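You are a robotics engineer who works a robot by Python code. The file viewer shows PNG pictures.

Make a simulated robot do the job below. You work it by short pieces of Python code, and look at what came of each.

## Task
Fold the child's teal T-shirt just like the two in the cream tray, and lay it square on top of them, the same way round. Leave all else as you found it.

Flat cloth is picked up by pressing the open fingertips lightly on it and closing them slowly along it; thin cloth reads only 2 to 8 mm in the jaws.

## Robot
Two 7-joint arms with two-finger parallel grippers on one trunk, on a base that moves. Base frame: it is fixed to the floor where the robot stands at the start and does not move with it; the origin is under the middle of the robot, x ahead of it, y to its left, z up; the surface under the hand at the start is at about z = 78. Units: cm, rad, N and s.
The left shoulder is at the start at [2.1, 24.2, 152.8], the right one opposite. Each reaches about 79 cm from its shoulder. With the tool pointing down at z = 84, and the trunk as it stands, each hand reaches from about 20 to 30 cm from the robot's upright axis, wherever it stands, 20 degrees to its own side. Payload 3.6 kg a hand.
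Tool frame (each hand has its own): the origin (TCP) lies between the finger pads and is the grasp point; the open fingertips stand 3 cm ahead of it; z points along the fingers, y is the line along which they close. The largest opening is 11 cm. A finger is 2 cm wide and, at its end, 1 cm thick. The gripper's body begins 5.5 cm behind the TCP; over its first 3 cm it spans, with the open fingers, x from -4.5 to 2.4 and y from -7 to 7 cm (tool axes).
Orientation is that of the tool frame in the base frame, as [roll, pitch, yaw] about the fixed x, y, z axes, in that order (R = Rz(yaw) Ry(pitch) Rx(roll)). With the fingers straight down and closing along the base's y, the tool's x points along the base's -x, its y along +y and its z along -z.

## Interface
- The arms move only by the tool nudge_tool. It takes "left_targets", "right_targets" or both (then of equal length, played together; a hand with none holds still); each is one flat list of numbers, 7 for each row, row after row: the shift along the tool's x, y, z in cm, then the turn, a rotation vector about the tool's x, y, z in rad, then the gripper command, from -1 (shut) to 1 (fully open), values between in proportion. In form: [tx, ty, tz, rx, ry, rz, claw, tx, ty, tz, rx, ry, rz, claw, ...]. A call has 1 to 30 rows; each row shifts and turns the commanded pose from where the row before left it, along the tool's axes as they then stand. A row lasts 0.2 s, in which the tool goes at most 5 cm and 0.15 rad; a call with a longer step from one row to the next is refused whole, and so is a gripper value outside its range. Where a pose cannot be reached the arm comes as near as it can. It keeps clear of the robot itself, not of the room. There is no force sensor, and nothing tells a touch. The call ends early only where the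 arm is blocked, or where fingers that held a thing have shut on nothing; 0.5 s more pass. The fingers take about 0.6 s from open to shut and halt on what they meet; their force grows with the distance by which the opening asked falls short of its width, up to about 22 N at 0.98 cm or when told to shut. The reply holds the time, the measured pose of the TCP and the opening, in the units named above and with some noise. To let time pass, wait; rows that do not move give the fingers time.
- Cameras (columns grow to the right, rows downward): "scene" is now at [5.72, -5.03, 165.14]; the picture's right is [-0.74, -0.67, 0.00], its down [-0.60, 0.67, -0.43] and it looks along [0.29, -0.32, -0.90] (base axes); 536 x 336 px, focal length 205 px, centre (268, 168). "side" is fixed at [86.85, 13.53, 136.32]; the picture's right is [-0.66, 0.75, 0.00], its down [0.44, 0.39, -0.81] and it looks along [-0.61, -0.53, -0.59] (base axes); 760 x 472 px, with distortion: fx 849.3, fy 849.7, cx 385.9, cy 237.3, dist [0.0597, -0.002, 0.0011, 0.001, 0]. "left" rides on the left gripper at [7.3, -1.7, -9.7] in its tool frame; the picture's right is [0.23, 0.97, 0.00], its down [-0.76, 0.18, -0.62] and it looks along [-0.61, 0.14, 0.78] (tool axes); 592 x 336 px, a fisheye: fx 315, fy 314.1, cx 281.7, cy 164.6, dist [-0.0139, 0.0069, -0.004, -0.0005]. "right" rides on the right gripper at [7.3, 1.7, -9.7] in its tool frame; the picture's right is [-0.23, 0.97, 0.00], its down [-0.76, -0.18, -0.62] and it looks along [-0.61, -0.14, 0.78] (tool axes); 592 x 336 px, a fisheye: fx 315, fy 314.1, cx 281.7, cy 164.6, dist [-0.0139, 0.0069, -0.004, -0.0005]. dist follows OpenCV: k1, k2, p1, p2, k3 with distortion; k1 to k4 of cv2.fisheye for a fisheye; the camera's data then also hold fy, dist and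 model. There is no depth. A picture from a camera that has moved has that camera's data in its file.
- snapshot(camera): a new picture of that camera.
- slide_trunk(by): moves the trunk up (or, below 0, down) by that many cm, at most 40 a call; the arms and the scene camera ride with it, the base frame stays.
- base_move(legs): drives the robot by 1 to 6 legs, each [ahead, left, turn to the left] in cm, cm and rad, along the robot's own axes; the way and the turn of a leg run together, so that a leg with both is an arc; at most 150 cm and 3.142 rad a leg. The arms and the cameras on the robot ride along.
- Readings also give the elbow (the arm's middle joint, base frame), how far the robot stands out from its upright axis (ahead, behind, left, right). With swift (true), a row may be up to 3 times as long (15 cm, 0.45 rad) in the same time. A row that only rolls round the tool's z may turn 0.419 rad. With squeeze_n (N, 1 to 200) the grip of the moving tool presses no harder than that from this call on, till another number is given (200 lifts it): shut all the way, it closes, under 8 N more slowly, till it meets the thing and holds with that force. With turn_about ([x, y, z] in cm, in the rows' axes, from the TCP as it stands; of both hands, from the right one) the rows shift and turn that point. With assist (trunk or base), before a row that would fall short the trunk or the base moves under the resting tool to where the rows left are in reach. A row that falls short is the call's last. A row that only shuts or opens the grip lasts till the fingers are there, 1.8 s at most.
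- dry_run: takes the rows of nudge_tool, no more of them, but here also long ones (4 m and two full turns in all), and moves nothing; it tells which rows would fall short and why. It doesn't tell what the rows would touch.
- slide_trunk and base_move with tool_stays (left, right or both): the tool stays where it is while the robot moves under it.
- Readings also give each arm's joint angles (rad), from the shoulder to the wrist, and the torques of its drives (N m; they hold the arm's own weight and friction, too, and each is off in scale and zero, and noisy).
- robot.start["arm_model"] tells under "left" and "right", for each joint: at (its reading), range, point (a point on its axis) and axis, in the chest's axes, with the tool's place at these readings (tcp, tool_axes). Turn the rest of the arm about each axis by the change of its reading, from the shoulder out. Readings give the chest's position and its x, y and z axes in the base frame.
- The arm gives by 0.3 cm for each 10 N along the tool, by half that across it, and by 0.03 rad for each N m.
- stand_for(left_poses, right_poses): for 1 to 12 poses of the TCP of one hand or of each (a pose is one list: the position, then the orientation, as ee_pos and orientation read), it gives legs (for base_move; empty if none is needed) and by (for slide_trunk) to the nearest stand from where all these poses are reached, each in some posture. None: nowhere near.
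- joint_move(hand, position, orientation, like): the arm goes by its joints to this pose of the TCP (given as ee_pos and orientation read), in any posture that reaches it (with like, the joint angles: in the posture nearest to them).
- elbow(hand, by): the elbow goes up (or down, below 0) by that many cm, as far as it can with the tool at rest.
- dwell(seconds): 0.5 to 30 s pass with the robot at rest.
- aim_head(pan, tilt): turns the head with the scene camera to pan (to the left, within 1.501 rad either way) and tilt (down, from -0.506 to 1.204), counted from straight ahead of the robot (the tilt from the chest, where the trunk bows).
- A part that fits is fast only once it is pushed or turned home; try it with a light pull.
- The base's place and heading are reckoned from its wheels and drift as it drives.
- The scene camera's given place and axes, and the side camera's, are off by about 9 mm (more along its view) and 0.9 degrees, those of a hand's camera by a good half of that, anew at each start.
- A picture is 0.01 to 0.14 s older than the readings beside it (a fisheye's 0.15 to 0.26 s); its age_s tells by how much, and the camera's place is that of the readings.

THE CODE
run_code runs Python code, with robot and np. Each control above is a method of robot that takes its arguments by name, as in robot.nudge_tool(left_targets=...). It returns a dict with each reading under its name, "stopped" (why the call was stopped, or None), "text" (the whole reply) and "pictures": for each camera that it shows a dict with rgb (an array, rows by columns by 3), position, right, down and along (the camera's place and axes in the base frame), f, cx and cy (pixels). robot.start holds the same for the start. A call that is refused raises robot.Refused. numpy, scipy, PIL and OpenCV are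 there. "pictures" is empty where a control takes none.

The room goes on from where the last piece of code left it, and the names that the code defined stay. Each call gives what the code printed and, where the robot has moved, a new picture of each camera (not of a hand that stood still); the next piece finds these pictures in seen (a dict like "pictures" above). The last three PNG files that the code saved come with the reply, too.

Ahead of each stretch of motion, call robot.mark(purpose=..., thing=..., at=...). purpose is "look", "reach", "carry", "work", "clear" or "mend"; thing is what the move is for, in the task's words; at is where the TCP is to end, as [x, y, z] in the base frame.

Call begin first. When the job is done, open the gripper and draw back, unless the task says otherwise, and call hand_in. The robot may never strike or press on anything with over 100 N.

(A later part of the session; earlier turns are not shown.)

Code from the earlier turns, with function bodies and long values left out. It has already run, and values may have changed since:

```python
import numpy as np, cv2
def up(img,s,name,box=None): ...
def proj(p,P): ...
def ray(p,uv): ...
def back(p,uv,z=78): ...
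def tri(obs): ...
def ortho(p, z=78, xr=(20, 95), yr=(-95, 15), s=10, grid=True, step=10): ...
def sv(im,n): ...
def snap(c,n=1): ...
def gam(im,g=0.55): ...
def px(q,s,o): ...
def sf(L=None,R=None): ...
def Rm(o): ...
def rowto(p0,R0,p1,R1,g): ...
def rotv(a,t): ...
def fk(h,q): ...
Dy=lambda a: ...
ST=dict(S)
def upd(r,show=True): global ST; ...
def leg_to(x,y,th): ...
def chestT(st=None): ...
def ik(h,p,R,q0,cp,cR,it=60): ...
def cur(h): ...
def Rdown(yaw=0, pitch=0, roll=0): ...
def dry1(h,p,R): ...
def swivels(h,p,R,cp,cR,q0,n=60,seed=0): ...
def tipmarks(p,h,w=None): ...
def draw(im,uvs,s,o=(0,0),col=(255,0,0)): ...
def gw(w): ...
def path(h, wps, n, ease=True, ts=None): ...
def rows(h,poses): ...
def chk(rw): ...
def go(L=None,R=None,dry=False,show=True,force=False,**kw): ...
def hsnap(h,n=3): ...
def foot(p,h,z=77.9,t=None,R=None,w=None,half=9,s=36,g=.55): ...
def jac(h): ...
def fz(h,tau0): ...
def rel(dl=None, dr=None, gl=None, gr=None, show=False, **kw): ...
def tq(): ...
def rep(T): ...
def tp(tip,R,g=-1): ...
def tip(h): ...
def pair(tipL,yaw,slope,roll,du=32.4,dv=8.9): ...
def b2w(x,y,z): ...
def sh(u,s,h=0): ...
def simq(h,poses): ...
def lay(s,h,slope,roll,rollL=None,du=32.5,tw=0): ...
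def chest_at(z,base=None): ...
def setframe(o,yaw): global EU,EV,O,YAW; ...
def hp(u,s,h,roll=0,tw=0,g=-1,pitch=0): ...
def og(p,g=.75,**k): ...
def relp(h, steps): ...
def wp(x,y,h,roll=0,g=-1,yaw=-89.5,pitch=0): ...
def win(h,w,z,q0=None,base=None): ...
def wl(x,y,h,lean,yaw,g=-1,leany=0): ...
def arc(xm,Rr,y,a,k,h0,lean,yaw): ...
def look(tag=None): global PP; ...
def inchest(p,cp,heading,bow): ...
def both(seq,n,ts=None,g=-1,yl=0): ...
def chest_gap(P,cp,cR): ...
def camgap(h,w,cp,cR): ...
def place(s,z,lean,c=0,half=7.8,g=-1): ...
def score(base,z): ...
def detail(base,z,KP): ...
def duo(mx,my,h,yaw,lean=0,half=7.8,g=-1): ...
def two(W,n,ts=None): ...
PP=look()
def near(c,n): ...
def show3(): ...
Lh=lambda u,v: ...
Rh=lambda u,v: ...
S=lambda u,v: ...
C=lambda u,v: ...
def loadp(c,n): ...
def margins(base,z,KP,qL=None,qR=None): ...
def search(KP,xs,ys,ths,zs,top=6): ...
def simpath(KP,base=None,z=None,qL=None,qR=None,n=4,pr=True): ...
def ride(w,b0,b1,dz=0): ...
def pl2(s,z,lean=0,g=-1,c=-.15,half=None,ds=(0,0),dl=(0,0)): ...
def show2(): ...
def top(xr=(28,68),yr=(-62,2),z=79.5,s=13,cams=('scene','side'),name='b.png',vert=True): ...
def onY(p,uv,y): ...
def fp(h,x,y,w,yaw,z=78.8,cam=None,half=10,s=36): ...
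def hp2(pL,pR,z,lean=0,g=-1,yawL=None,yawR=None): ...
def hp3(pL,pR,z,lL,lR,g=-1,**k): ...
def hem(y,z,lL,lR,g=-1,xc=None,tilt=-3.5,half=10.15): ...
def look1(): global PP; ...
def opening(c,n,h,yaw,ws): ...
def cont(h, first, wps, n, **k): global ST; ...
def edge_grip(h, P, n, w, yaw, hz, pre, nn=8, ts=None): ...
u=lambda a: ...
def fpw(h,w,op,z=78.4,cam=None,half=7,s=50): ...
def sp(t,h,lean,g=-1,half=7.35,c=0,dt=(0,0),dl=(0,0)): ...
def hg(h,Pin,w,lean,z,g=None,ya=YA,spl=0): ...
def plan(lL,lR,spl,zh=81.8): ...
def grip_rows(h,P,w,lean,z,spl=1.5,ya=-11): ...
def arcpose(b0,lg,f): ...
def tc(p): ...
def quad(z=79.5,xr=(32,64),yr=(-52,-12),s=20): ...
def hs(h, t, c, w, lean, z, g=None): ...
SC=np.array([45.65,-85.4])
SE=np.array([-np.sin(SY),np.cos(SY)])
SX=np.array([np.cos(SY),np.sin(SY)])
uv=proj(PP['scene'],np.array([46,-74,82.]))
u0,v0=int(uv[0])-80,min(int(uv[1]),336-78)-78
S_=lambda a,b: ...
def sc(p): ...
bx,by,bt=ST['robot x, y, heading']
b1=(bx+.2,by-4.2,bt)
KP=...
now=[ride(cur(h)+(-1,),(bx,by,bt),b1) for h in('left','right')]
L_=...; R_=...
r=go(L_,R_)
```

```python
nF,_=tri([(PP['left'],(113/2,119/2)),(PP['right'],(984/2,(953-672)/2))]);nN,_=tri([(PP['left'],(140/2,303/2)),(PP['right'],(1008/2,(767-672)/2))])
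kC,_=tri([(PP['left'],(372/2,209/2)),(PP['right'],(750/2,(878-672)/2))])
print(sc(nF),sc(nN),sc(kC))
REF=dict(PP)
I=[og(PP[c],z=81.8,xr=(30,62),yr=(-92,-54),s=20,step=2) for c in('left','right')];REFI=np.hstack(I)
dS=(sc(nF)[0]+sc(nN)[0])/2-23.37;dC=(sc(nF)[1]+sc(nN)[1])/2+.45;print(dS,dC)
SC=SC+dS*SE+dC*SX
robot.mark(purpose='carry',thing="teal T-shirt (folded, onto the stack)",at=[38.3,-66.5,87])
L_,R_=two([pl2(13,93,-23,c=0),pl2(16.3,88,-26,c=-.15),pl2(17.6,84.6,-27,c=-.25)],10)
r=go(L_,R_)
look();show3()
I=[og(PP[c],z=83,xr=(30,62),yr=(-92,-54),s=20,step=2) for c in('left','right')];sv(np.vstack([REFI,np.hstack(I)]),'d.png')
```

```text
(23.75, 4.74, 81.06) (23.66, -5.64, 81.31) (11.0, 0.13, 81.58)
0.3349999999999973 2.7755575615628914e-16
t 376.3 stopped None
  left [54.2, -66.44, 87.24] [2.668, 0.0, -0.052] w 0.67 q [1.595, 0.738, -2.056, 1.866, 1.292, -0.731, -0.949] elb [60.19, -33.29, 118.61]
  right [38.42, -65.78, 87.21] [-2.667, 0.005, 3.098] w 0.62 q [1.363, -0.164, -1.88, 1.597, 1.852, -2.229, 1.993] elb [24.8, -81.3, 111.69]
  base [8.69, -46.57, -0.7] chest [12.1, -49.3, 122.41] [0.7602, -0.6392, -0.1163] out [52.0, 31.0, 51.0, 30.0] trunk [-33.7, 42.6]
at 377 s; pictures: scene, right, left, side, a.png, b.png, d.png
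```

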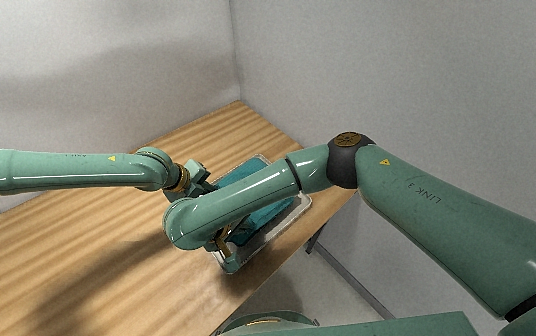

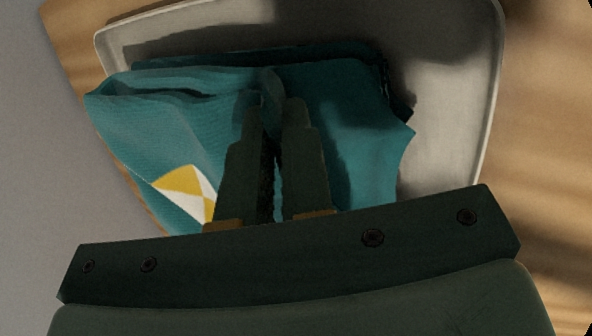

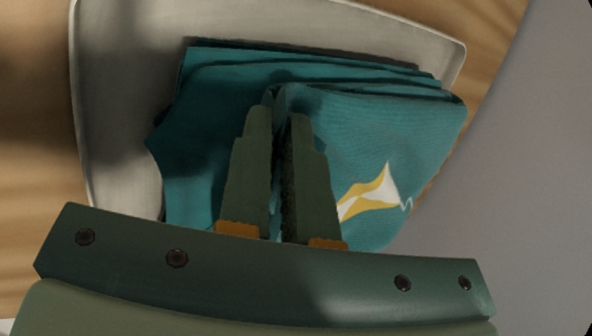

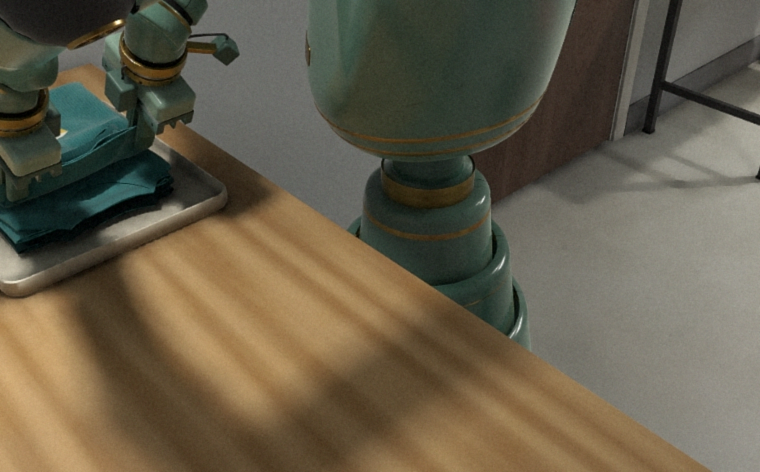

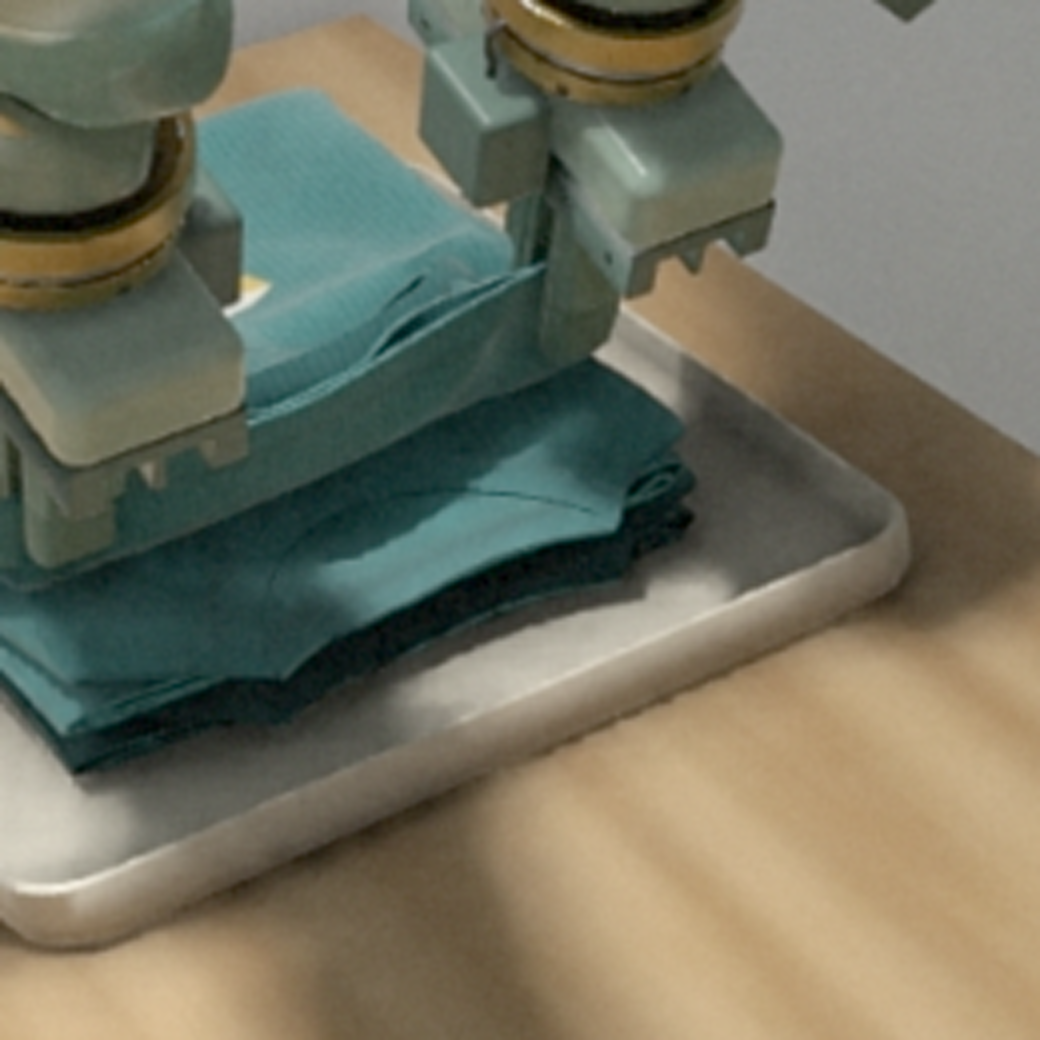

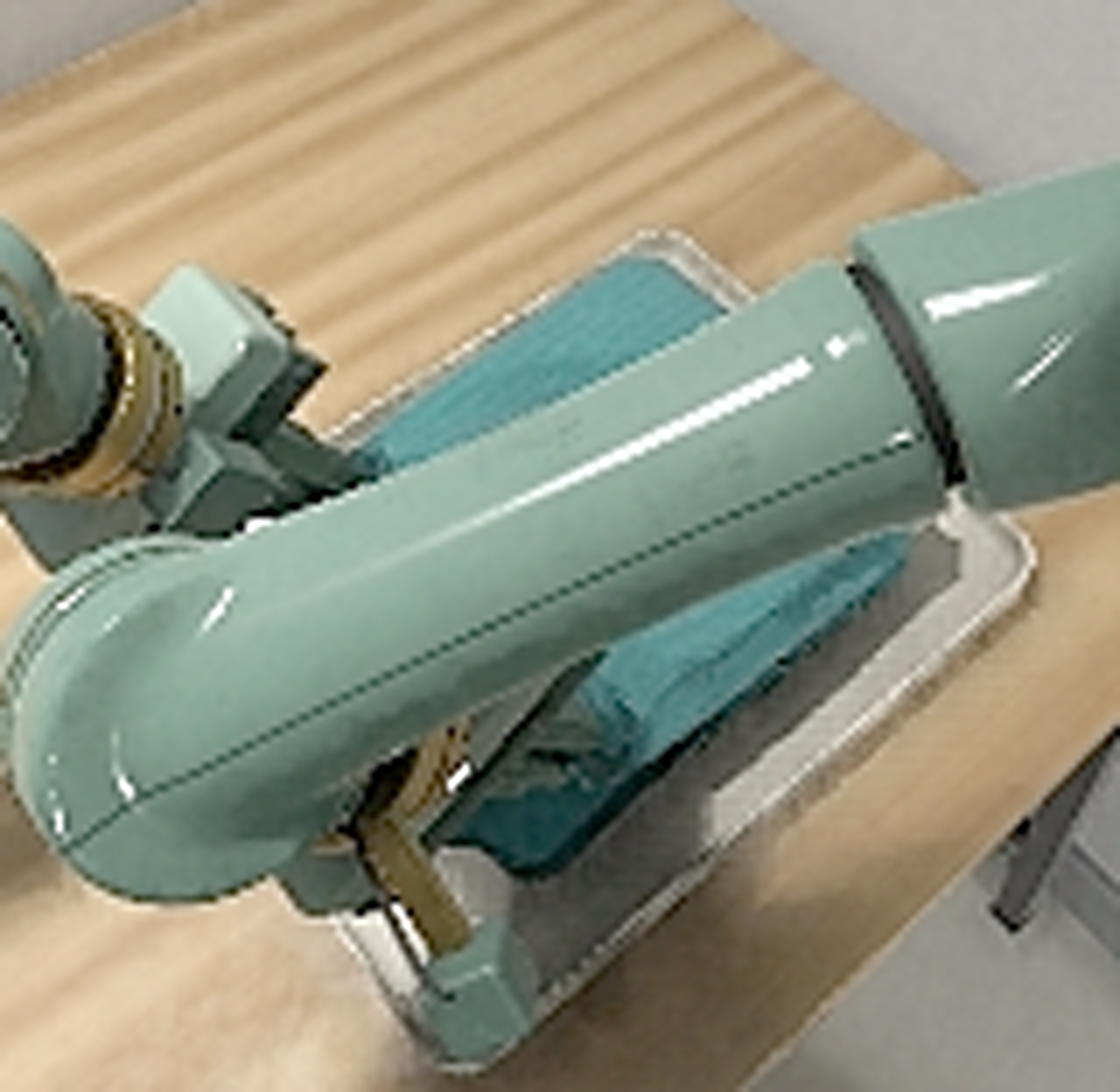

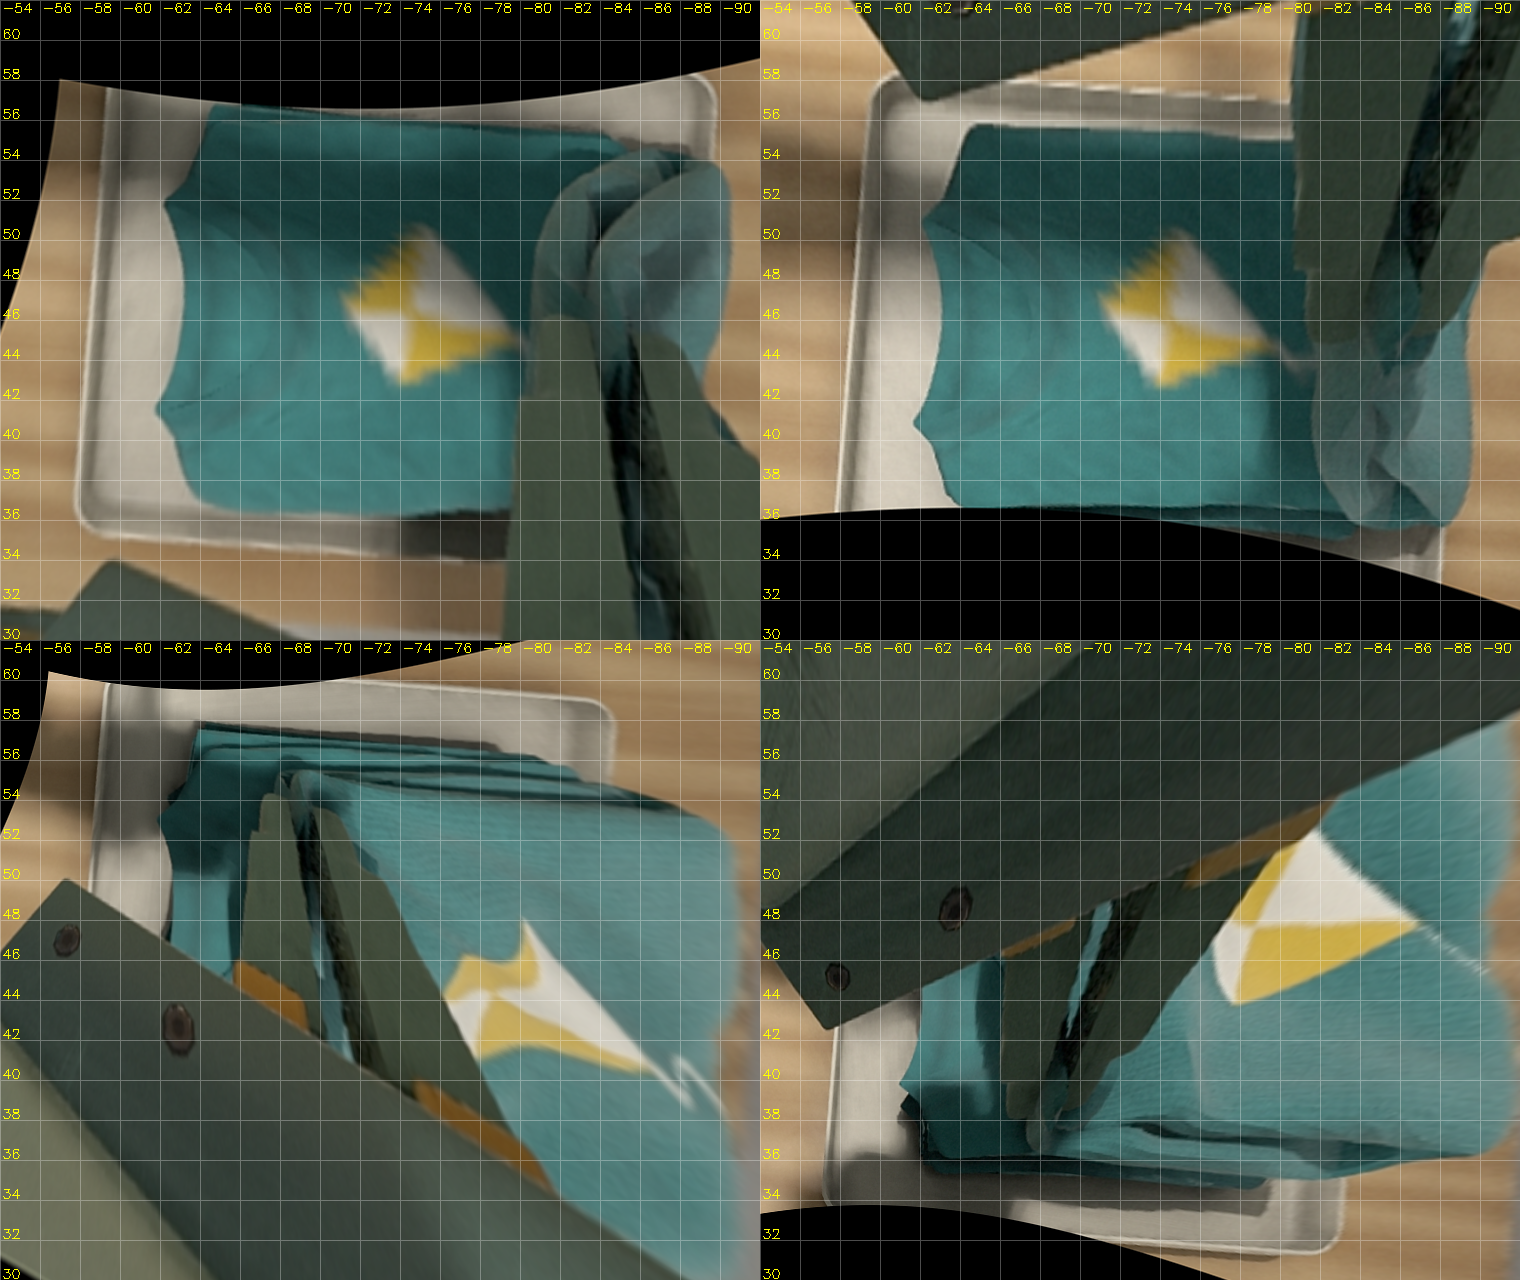

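```python
up(gam(PP['left']['f32'],.6),5,'a.png',(255,30,490,260))
up(gam(PP['right']['f32'],.6),5,'b.png',(70,20,310,250))
up(gam(PP['side']['f32'],.6),6,'c.png',(0,70,200,260))
```

```text
at 377 s; pictures: a.png, b.png, c.png
```

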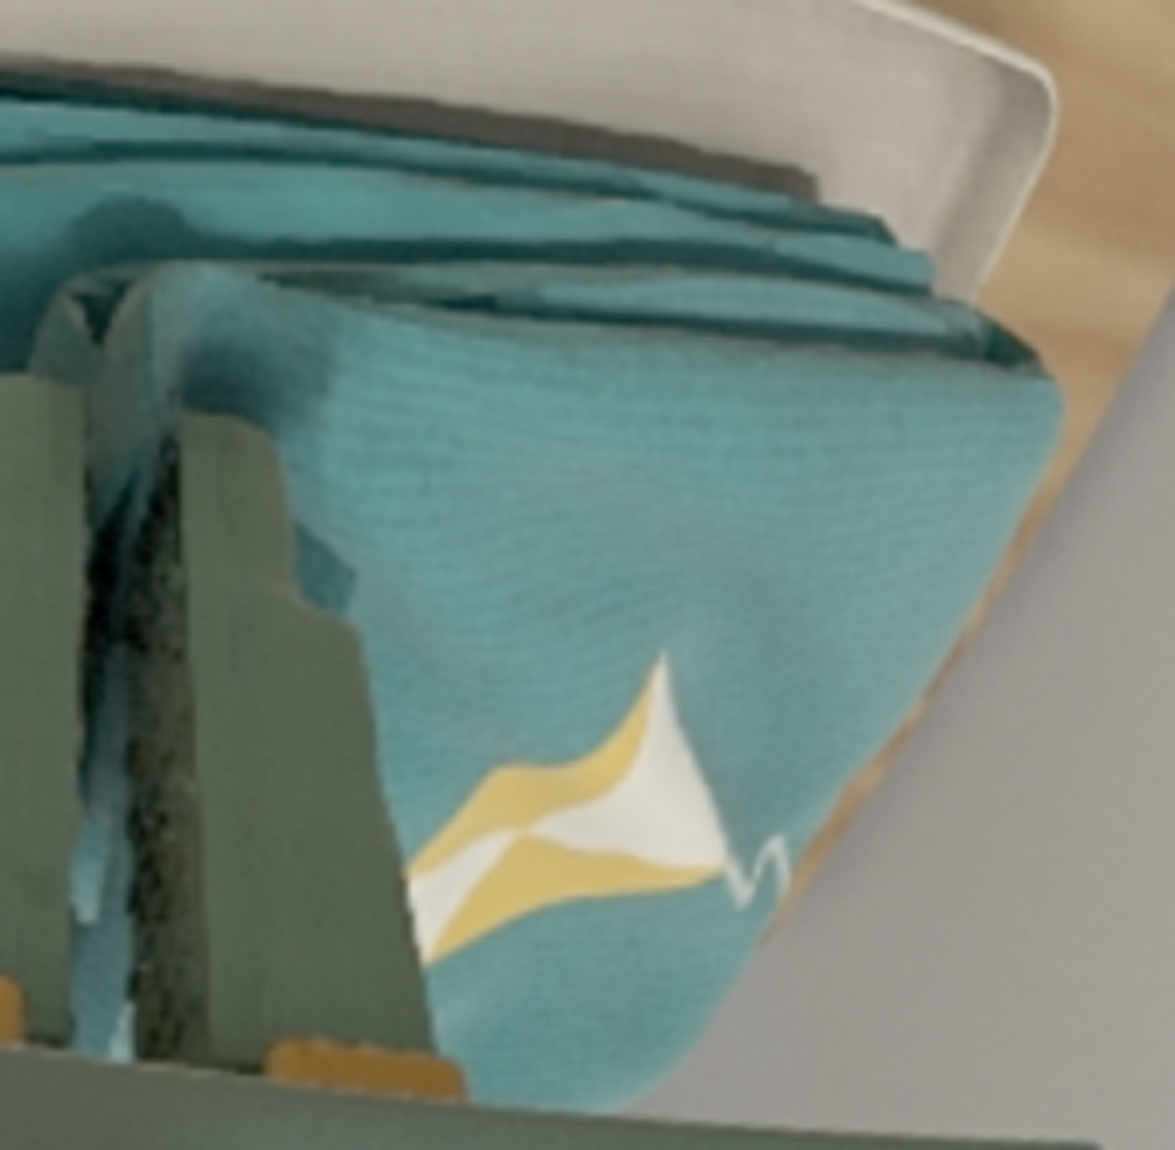

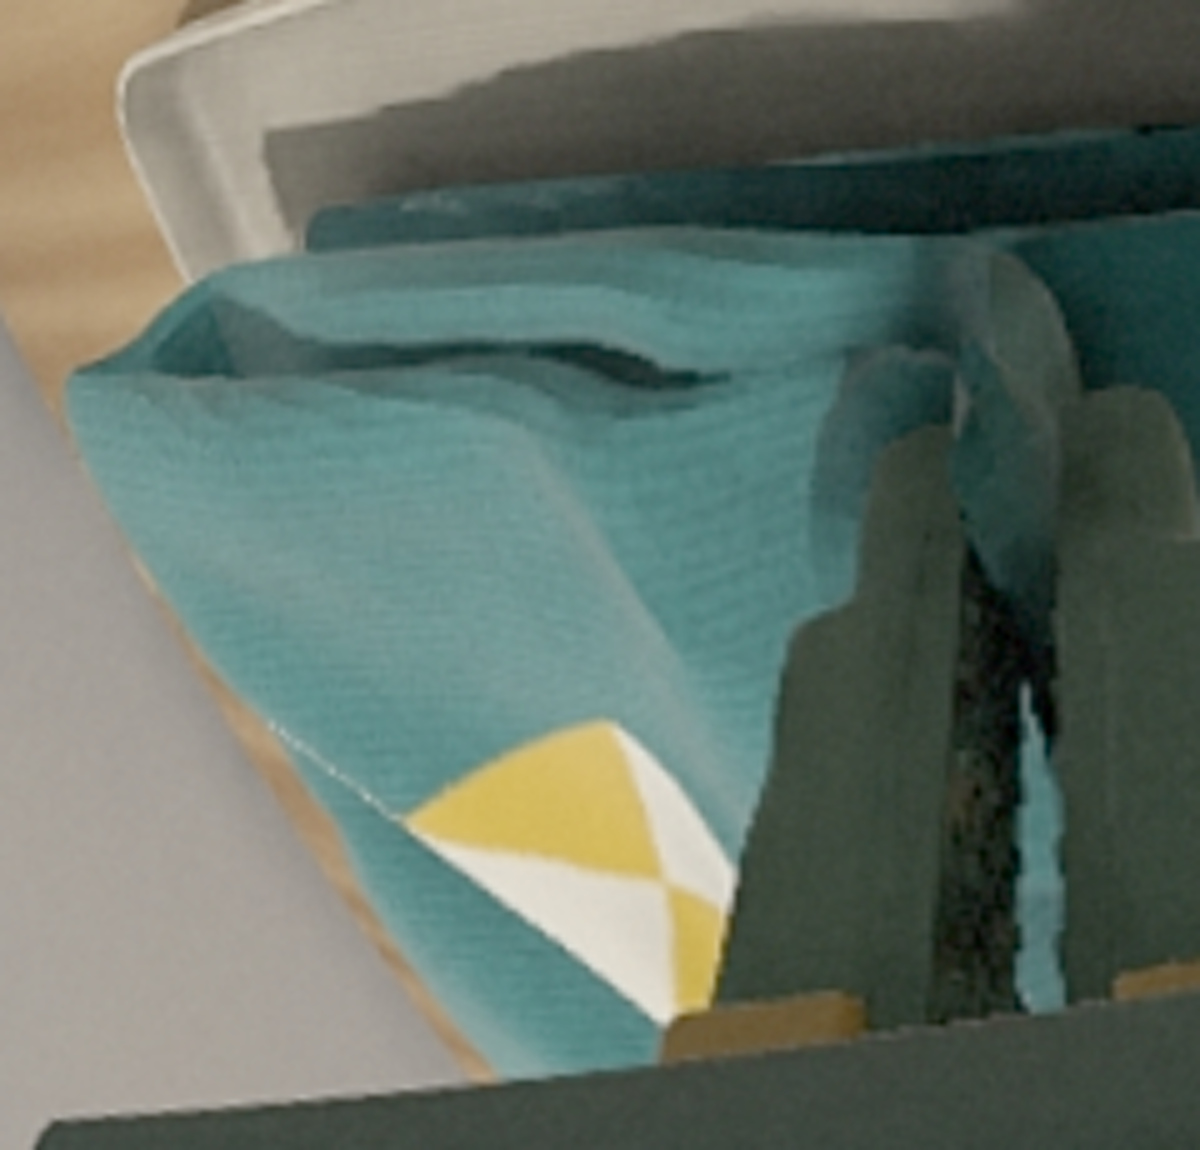

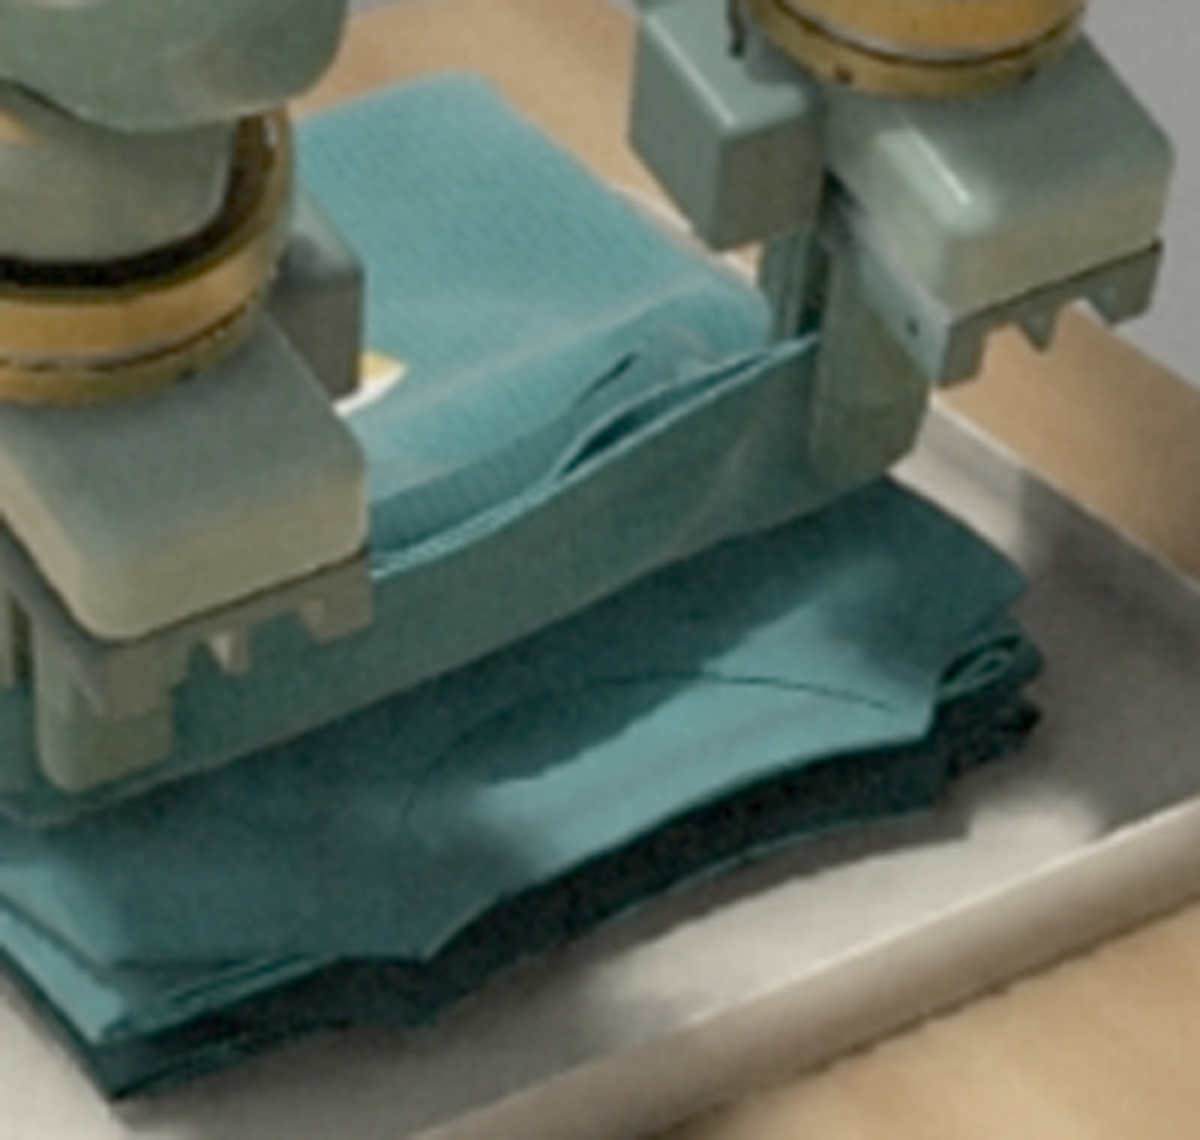

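```python
Lp=lambda a,b:(PP['left'],(255+a/5-.4,30+b/5-.4));Rp=lambda a,b:(PP['right'],(70+a/5-.4,20+b/5-.4));Dp=lambda a,b:(PP['side'],(a/6-.42,70+b/6-.42))
uv=proj(PP['scene'],np.array([46,-74,82.]));u0,v0=int(uv[0])-80,min(int(uv[1]),336-78)-78
for nm,o in dict(kC=[Lp(520,833),Rp(665,878)],kBot=[Lp(728,865),Rp(403,822)],kNear=[Lp(428,965),Rp(612,722)],kNearSide=[Rp(612,722),Dp(405,366)],
   foldN=[Rp(72,385),Dp(470,75)],foldF=[Lp(1060,390),(PP['scene'],S_(645,255))]).items():
    X,e=tri(o);print(nm,sc(X),e)
for nm,o in dict(kC=[(372,209),(750,206)],kBot=[(487,233),(640,188)],kNear=[(364,270),(752,142)],kFar=[(386,126),(746,280)]).items():
    print('sample',nm,sc(tri([(REF['left'],np.array(o[0])/2),(REF['right'],np.array(o[1])/2)])[0]))
for nm,o,zs in[('sampleF',Lp(932,270),(81,81.5,82)),('newF low',Lp(985,315),(82.5,83)),('newN low',Rp(215,275),(82.5,83)),('sample2N',Rp(310,225),(79.5,80))]:
    print(nm,[sc(back(o[0],o[1],z)) for z in zs])
print(sc(tip('left')),sc(tip('right')))
```

```text
kC (8.18, 0.02, 84.15) [array([-0.6, -0.3]), array([-0.6,  0.4])]
kBot (3.23, -1.1, 85.26) [array([-0.2, -0.2]), array([-0.3,  0.2])]
kNear (8.59, -3.2, 84.0) [array([-1.1, -0.6]), array([-1.3,  0.7])]
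kNearSide (8.01, -2.9, 84.19) [array([-6.5,  4.3]), array([2.6, 4.3])]
foldN (-1.47, -9.85, 85.1) [array([-5.2,  2.4]), array([1.1, 3.9])]
foldF (-0.98, 8.48, 84.56) [array([ 3.1, -0.4]), array([0.1, 0.9])]
sample kC (10.67, 0.13, 81.58)
sample kBot (4.96, -1.03, 81.64)
sample kNear (10.97, -3.37, 81.78)
sample kFar (10.29, 4.55, 81.64)
sampleF [(-0.85, 8.7, 81.0), (0.05, 8.94, 81.5), (0.95, 9.17, 82.0)]
newF low [(-0.63, 8.65, 82.5), (0.37, 8.91, 83.0)]
newN low [(1.45, -10.48, 82.5), (2.39, -10.67, 83.0)]
sample2N [(0.03, -9.97, 79.5), (0.83, -10.14, 80.0)]
(17.63, 7.67, 84.57) (17.57, -8.1, 84.54)
at 377 s; pictures: none, as the robot has not moved
```

```python
robot.mark(purpose='carry',thing="teal T-shirt (square it on the stack)",at=[38.7,-65,86.2])
L_,R_=two([pl2(18.6,83.6,-30,c=.05)],4)
r=go(L_,R_,show=False)
robot.mark(purpose='clear',thing="teal T-shirt",at=[39,-58,92])
k2=dict(c=.05)
L_,R_=two([pl2(18.8,83.55,-30,gw(1.7),**k2),pl2(19.4,83.5,-28,gw(2.6),**k2),pl2(22,83.45,-20,gw(2.6),**k2),pl2(25.3,83.5,-12,gw(2.6),**k2),pl2(26.6,85.5,-8,gw(3),**k2),pl2(26,89.5,-4,gw(4),**k2)],17,ts=[2,4,7.5,11.5,14,17])
r=go(L_,R_)
look();show3()
I=[og(PP[c],z=83.3,xr=(30,62),yr=(-92,-54),s=20,step=2) for c in('left','right')];sv(np.vstack([REFI,np.hstack(I)]),'b.png')
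```

```text
t 382.3 stopped None
  left [54.74, -59.27, 92.4] [3.07, 0.001, -0.042] w 4.06 q [1.873, 0.745, -2.169, 1.976, 1.815, -1.192, -0.942] elb [60.3, -32.91, 125.01]
  right [39.14, -58.56, 92.45] [-3.07, 0.002, 3.096] w 4.1 q [1.318, -0.133, -1.613, 1.695, 1.885, -2.086, 1.878] elb [24.31, -82.0, 110.89]
  base [8.69, -46.57, -0.7] chest [12.08, -49.33, 122.31] [0.7602, -0.6391, -0.1171] out [50.0, 31.0, 51.0, 30.0] trunk [-33.7, 42.6]
at 382 s; pictures: scene, right, left, side, c.png, a.png, b.png
```

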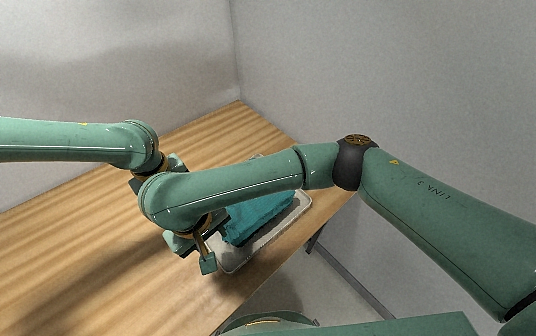

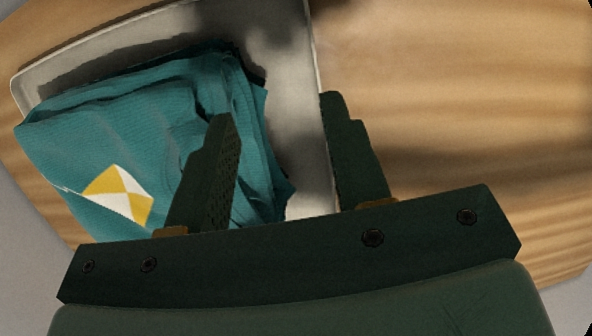

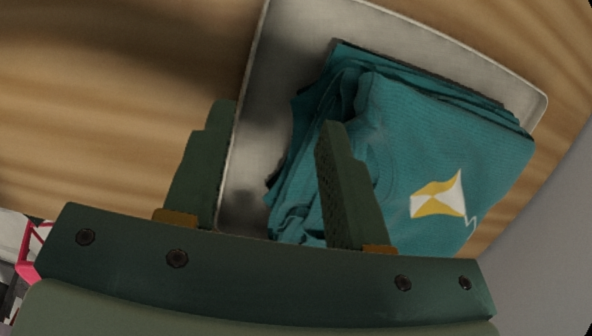

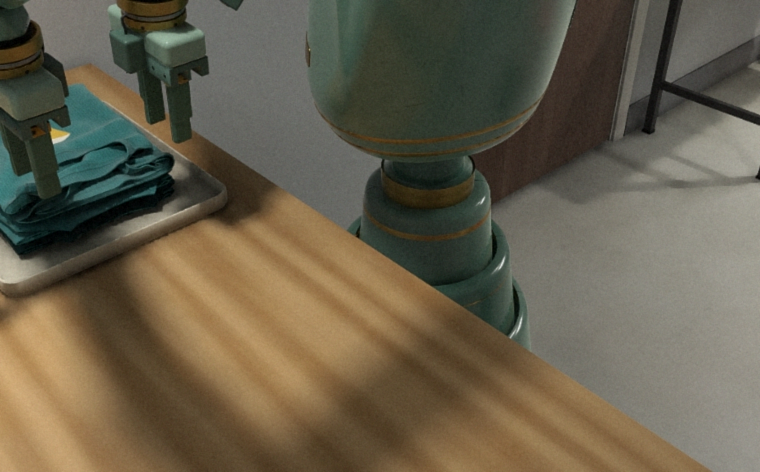

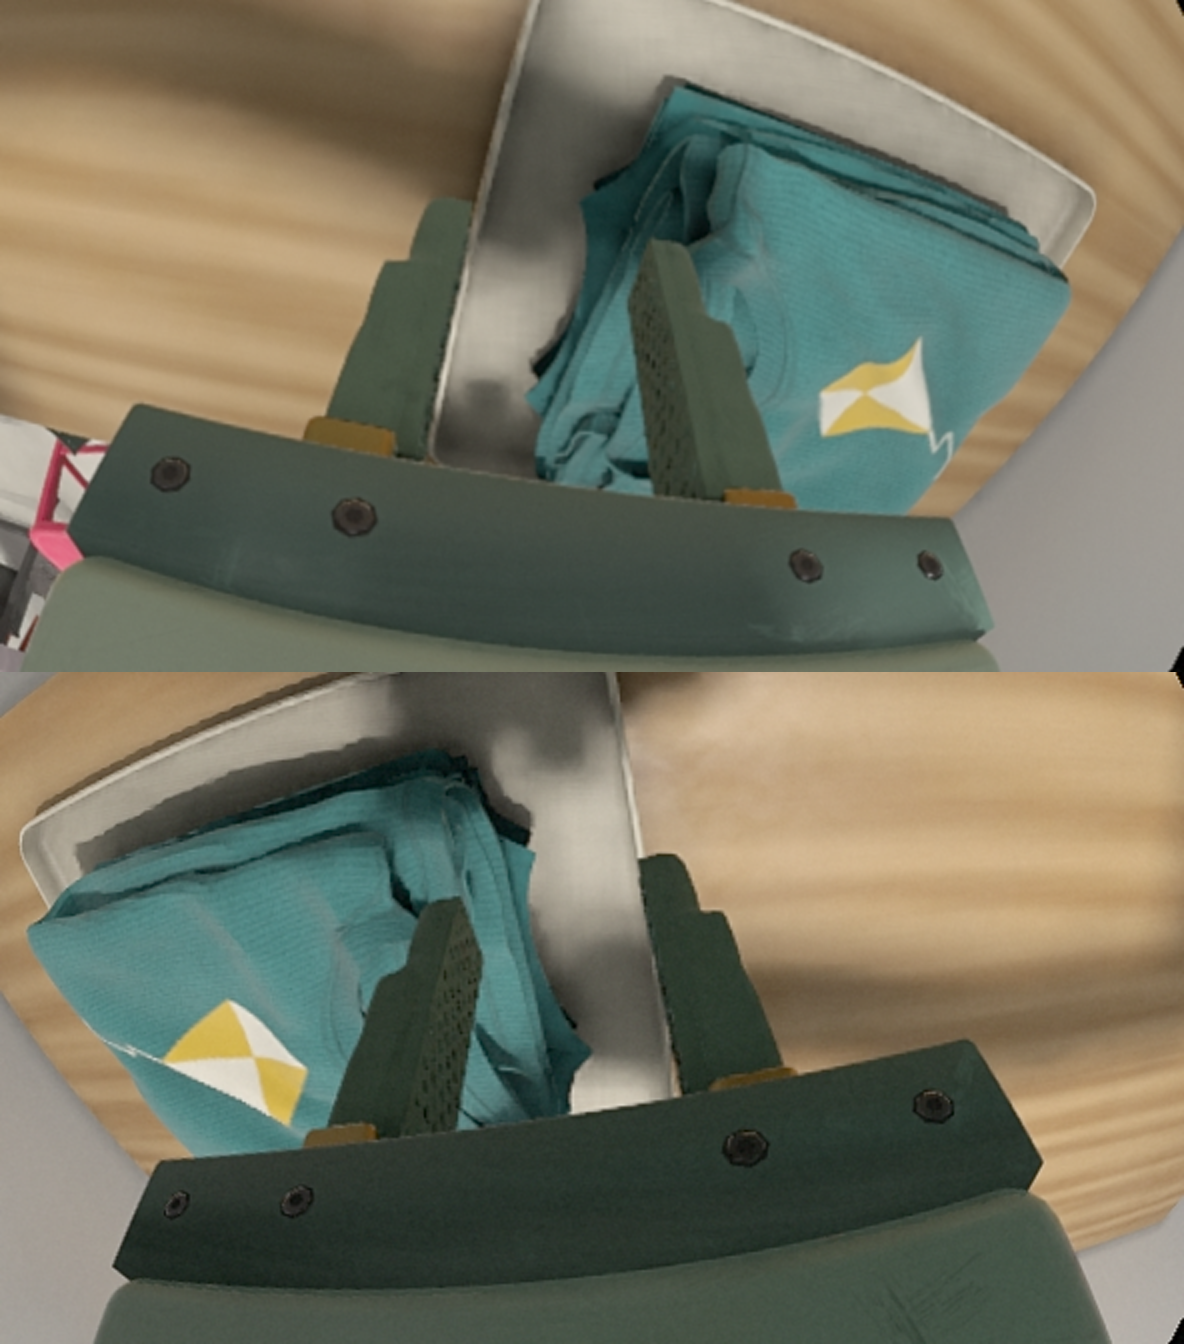

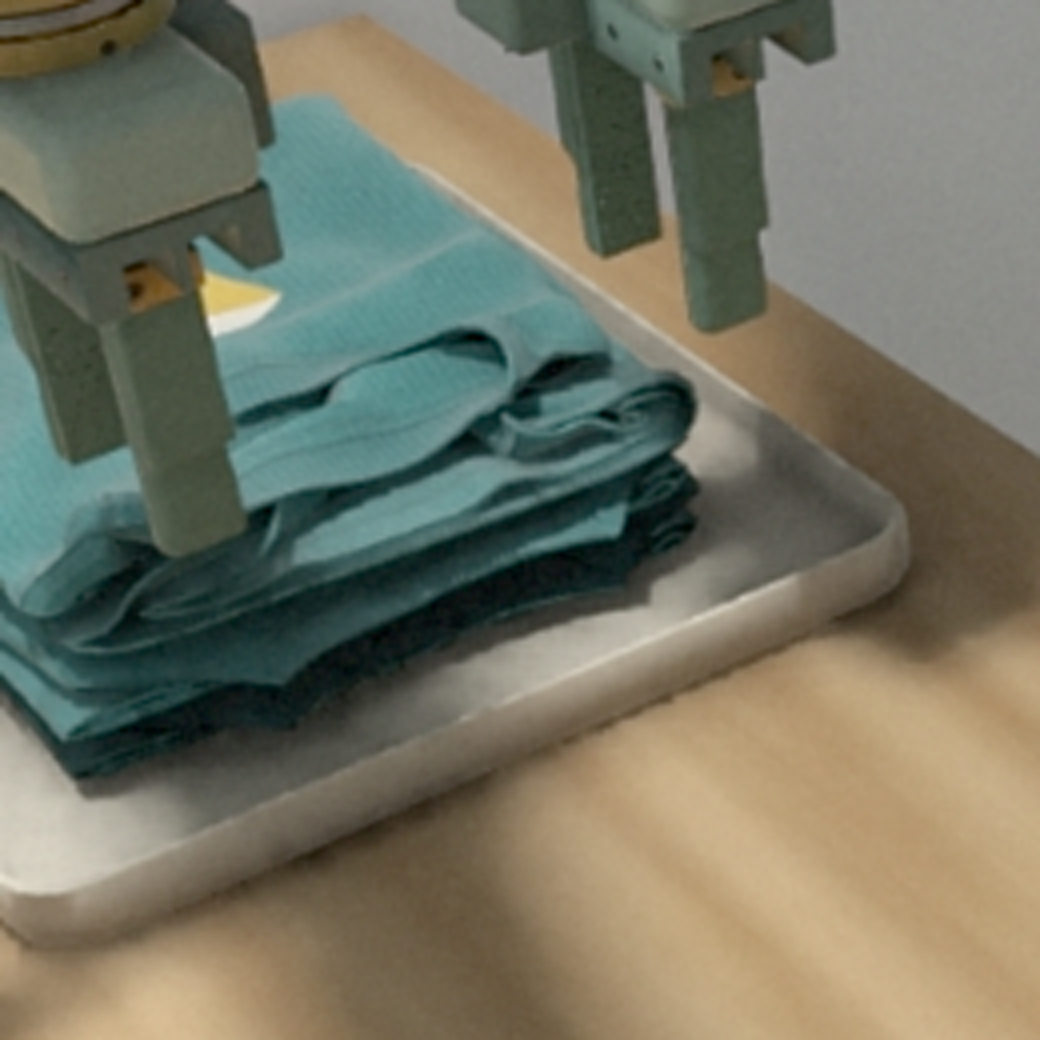

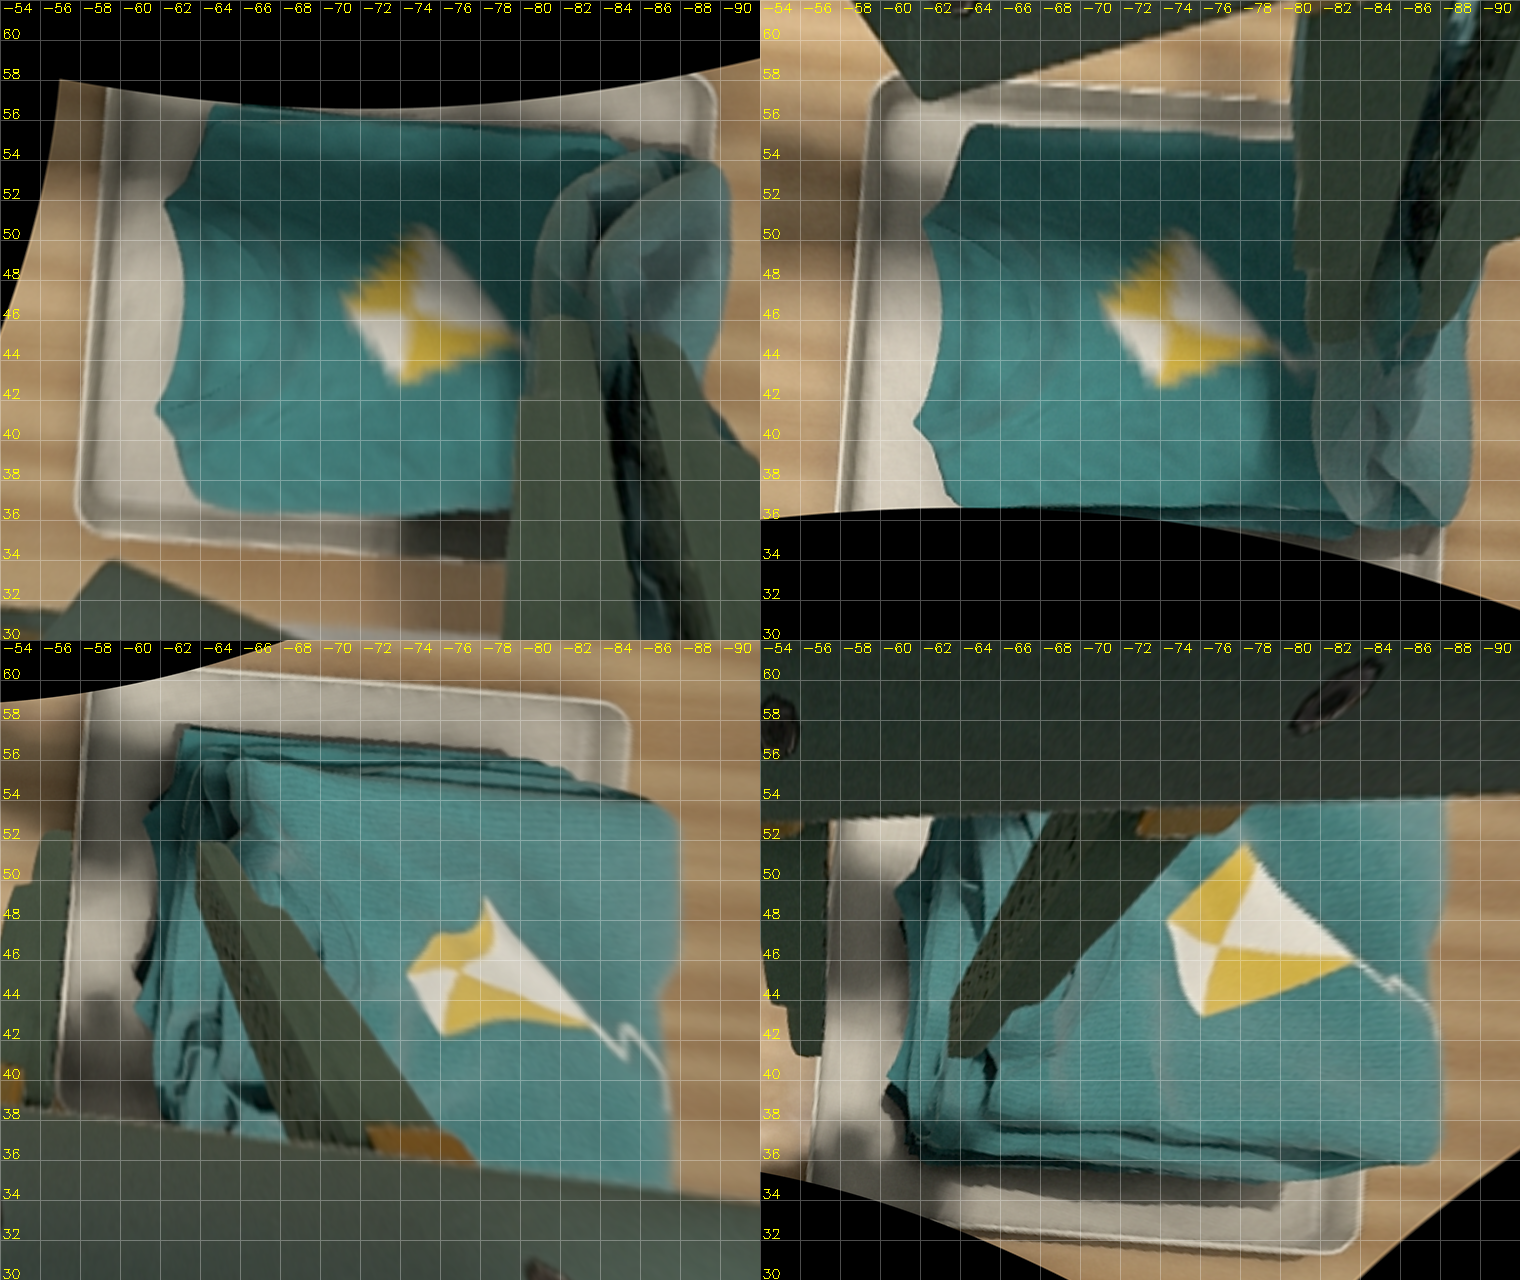

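```python
up(gam(PP['left']['f32'],.55),5.5,'a.png',(255,35,430,255))
up(gam(PP['right']['f32'],.55),5.5,'b.png',(130,30,305,240))
up(gam(PP['side']['f32'],.6),8,'c.png',(0,110,185,255))
```

```text
at 382 s; pictures: a.png, b.png, c.png
```

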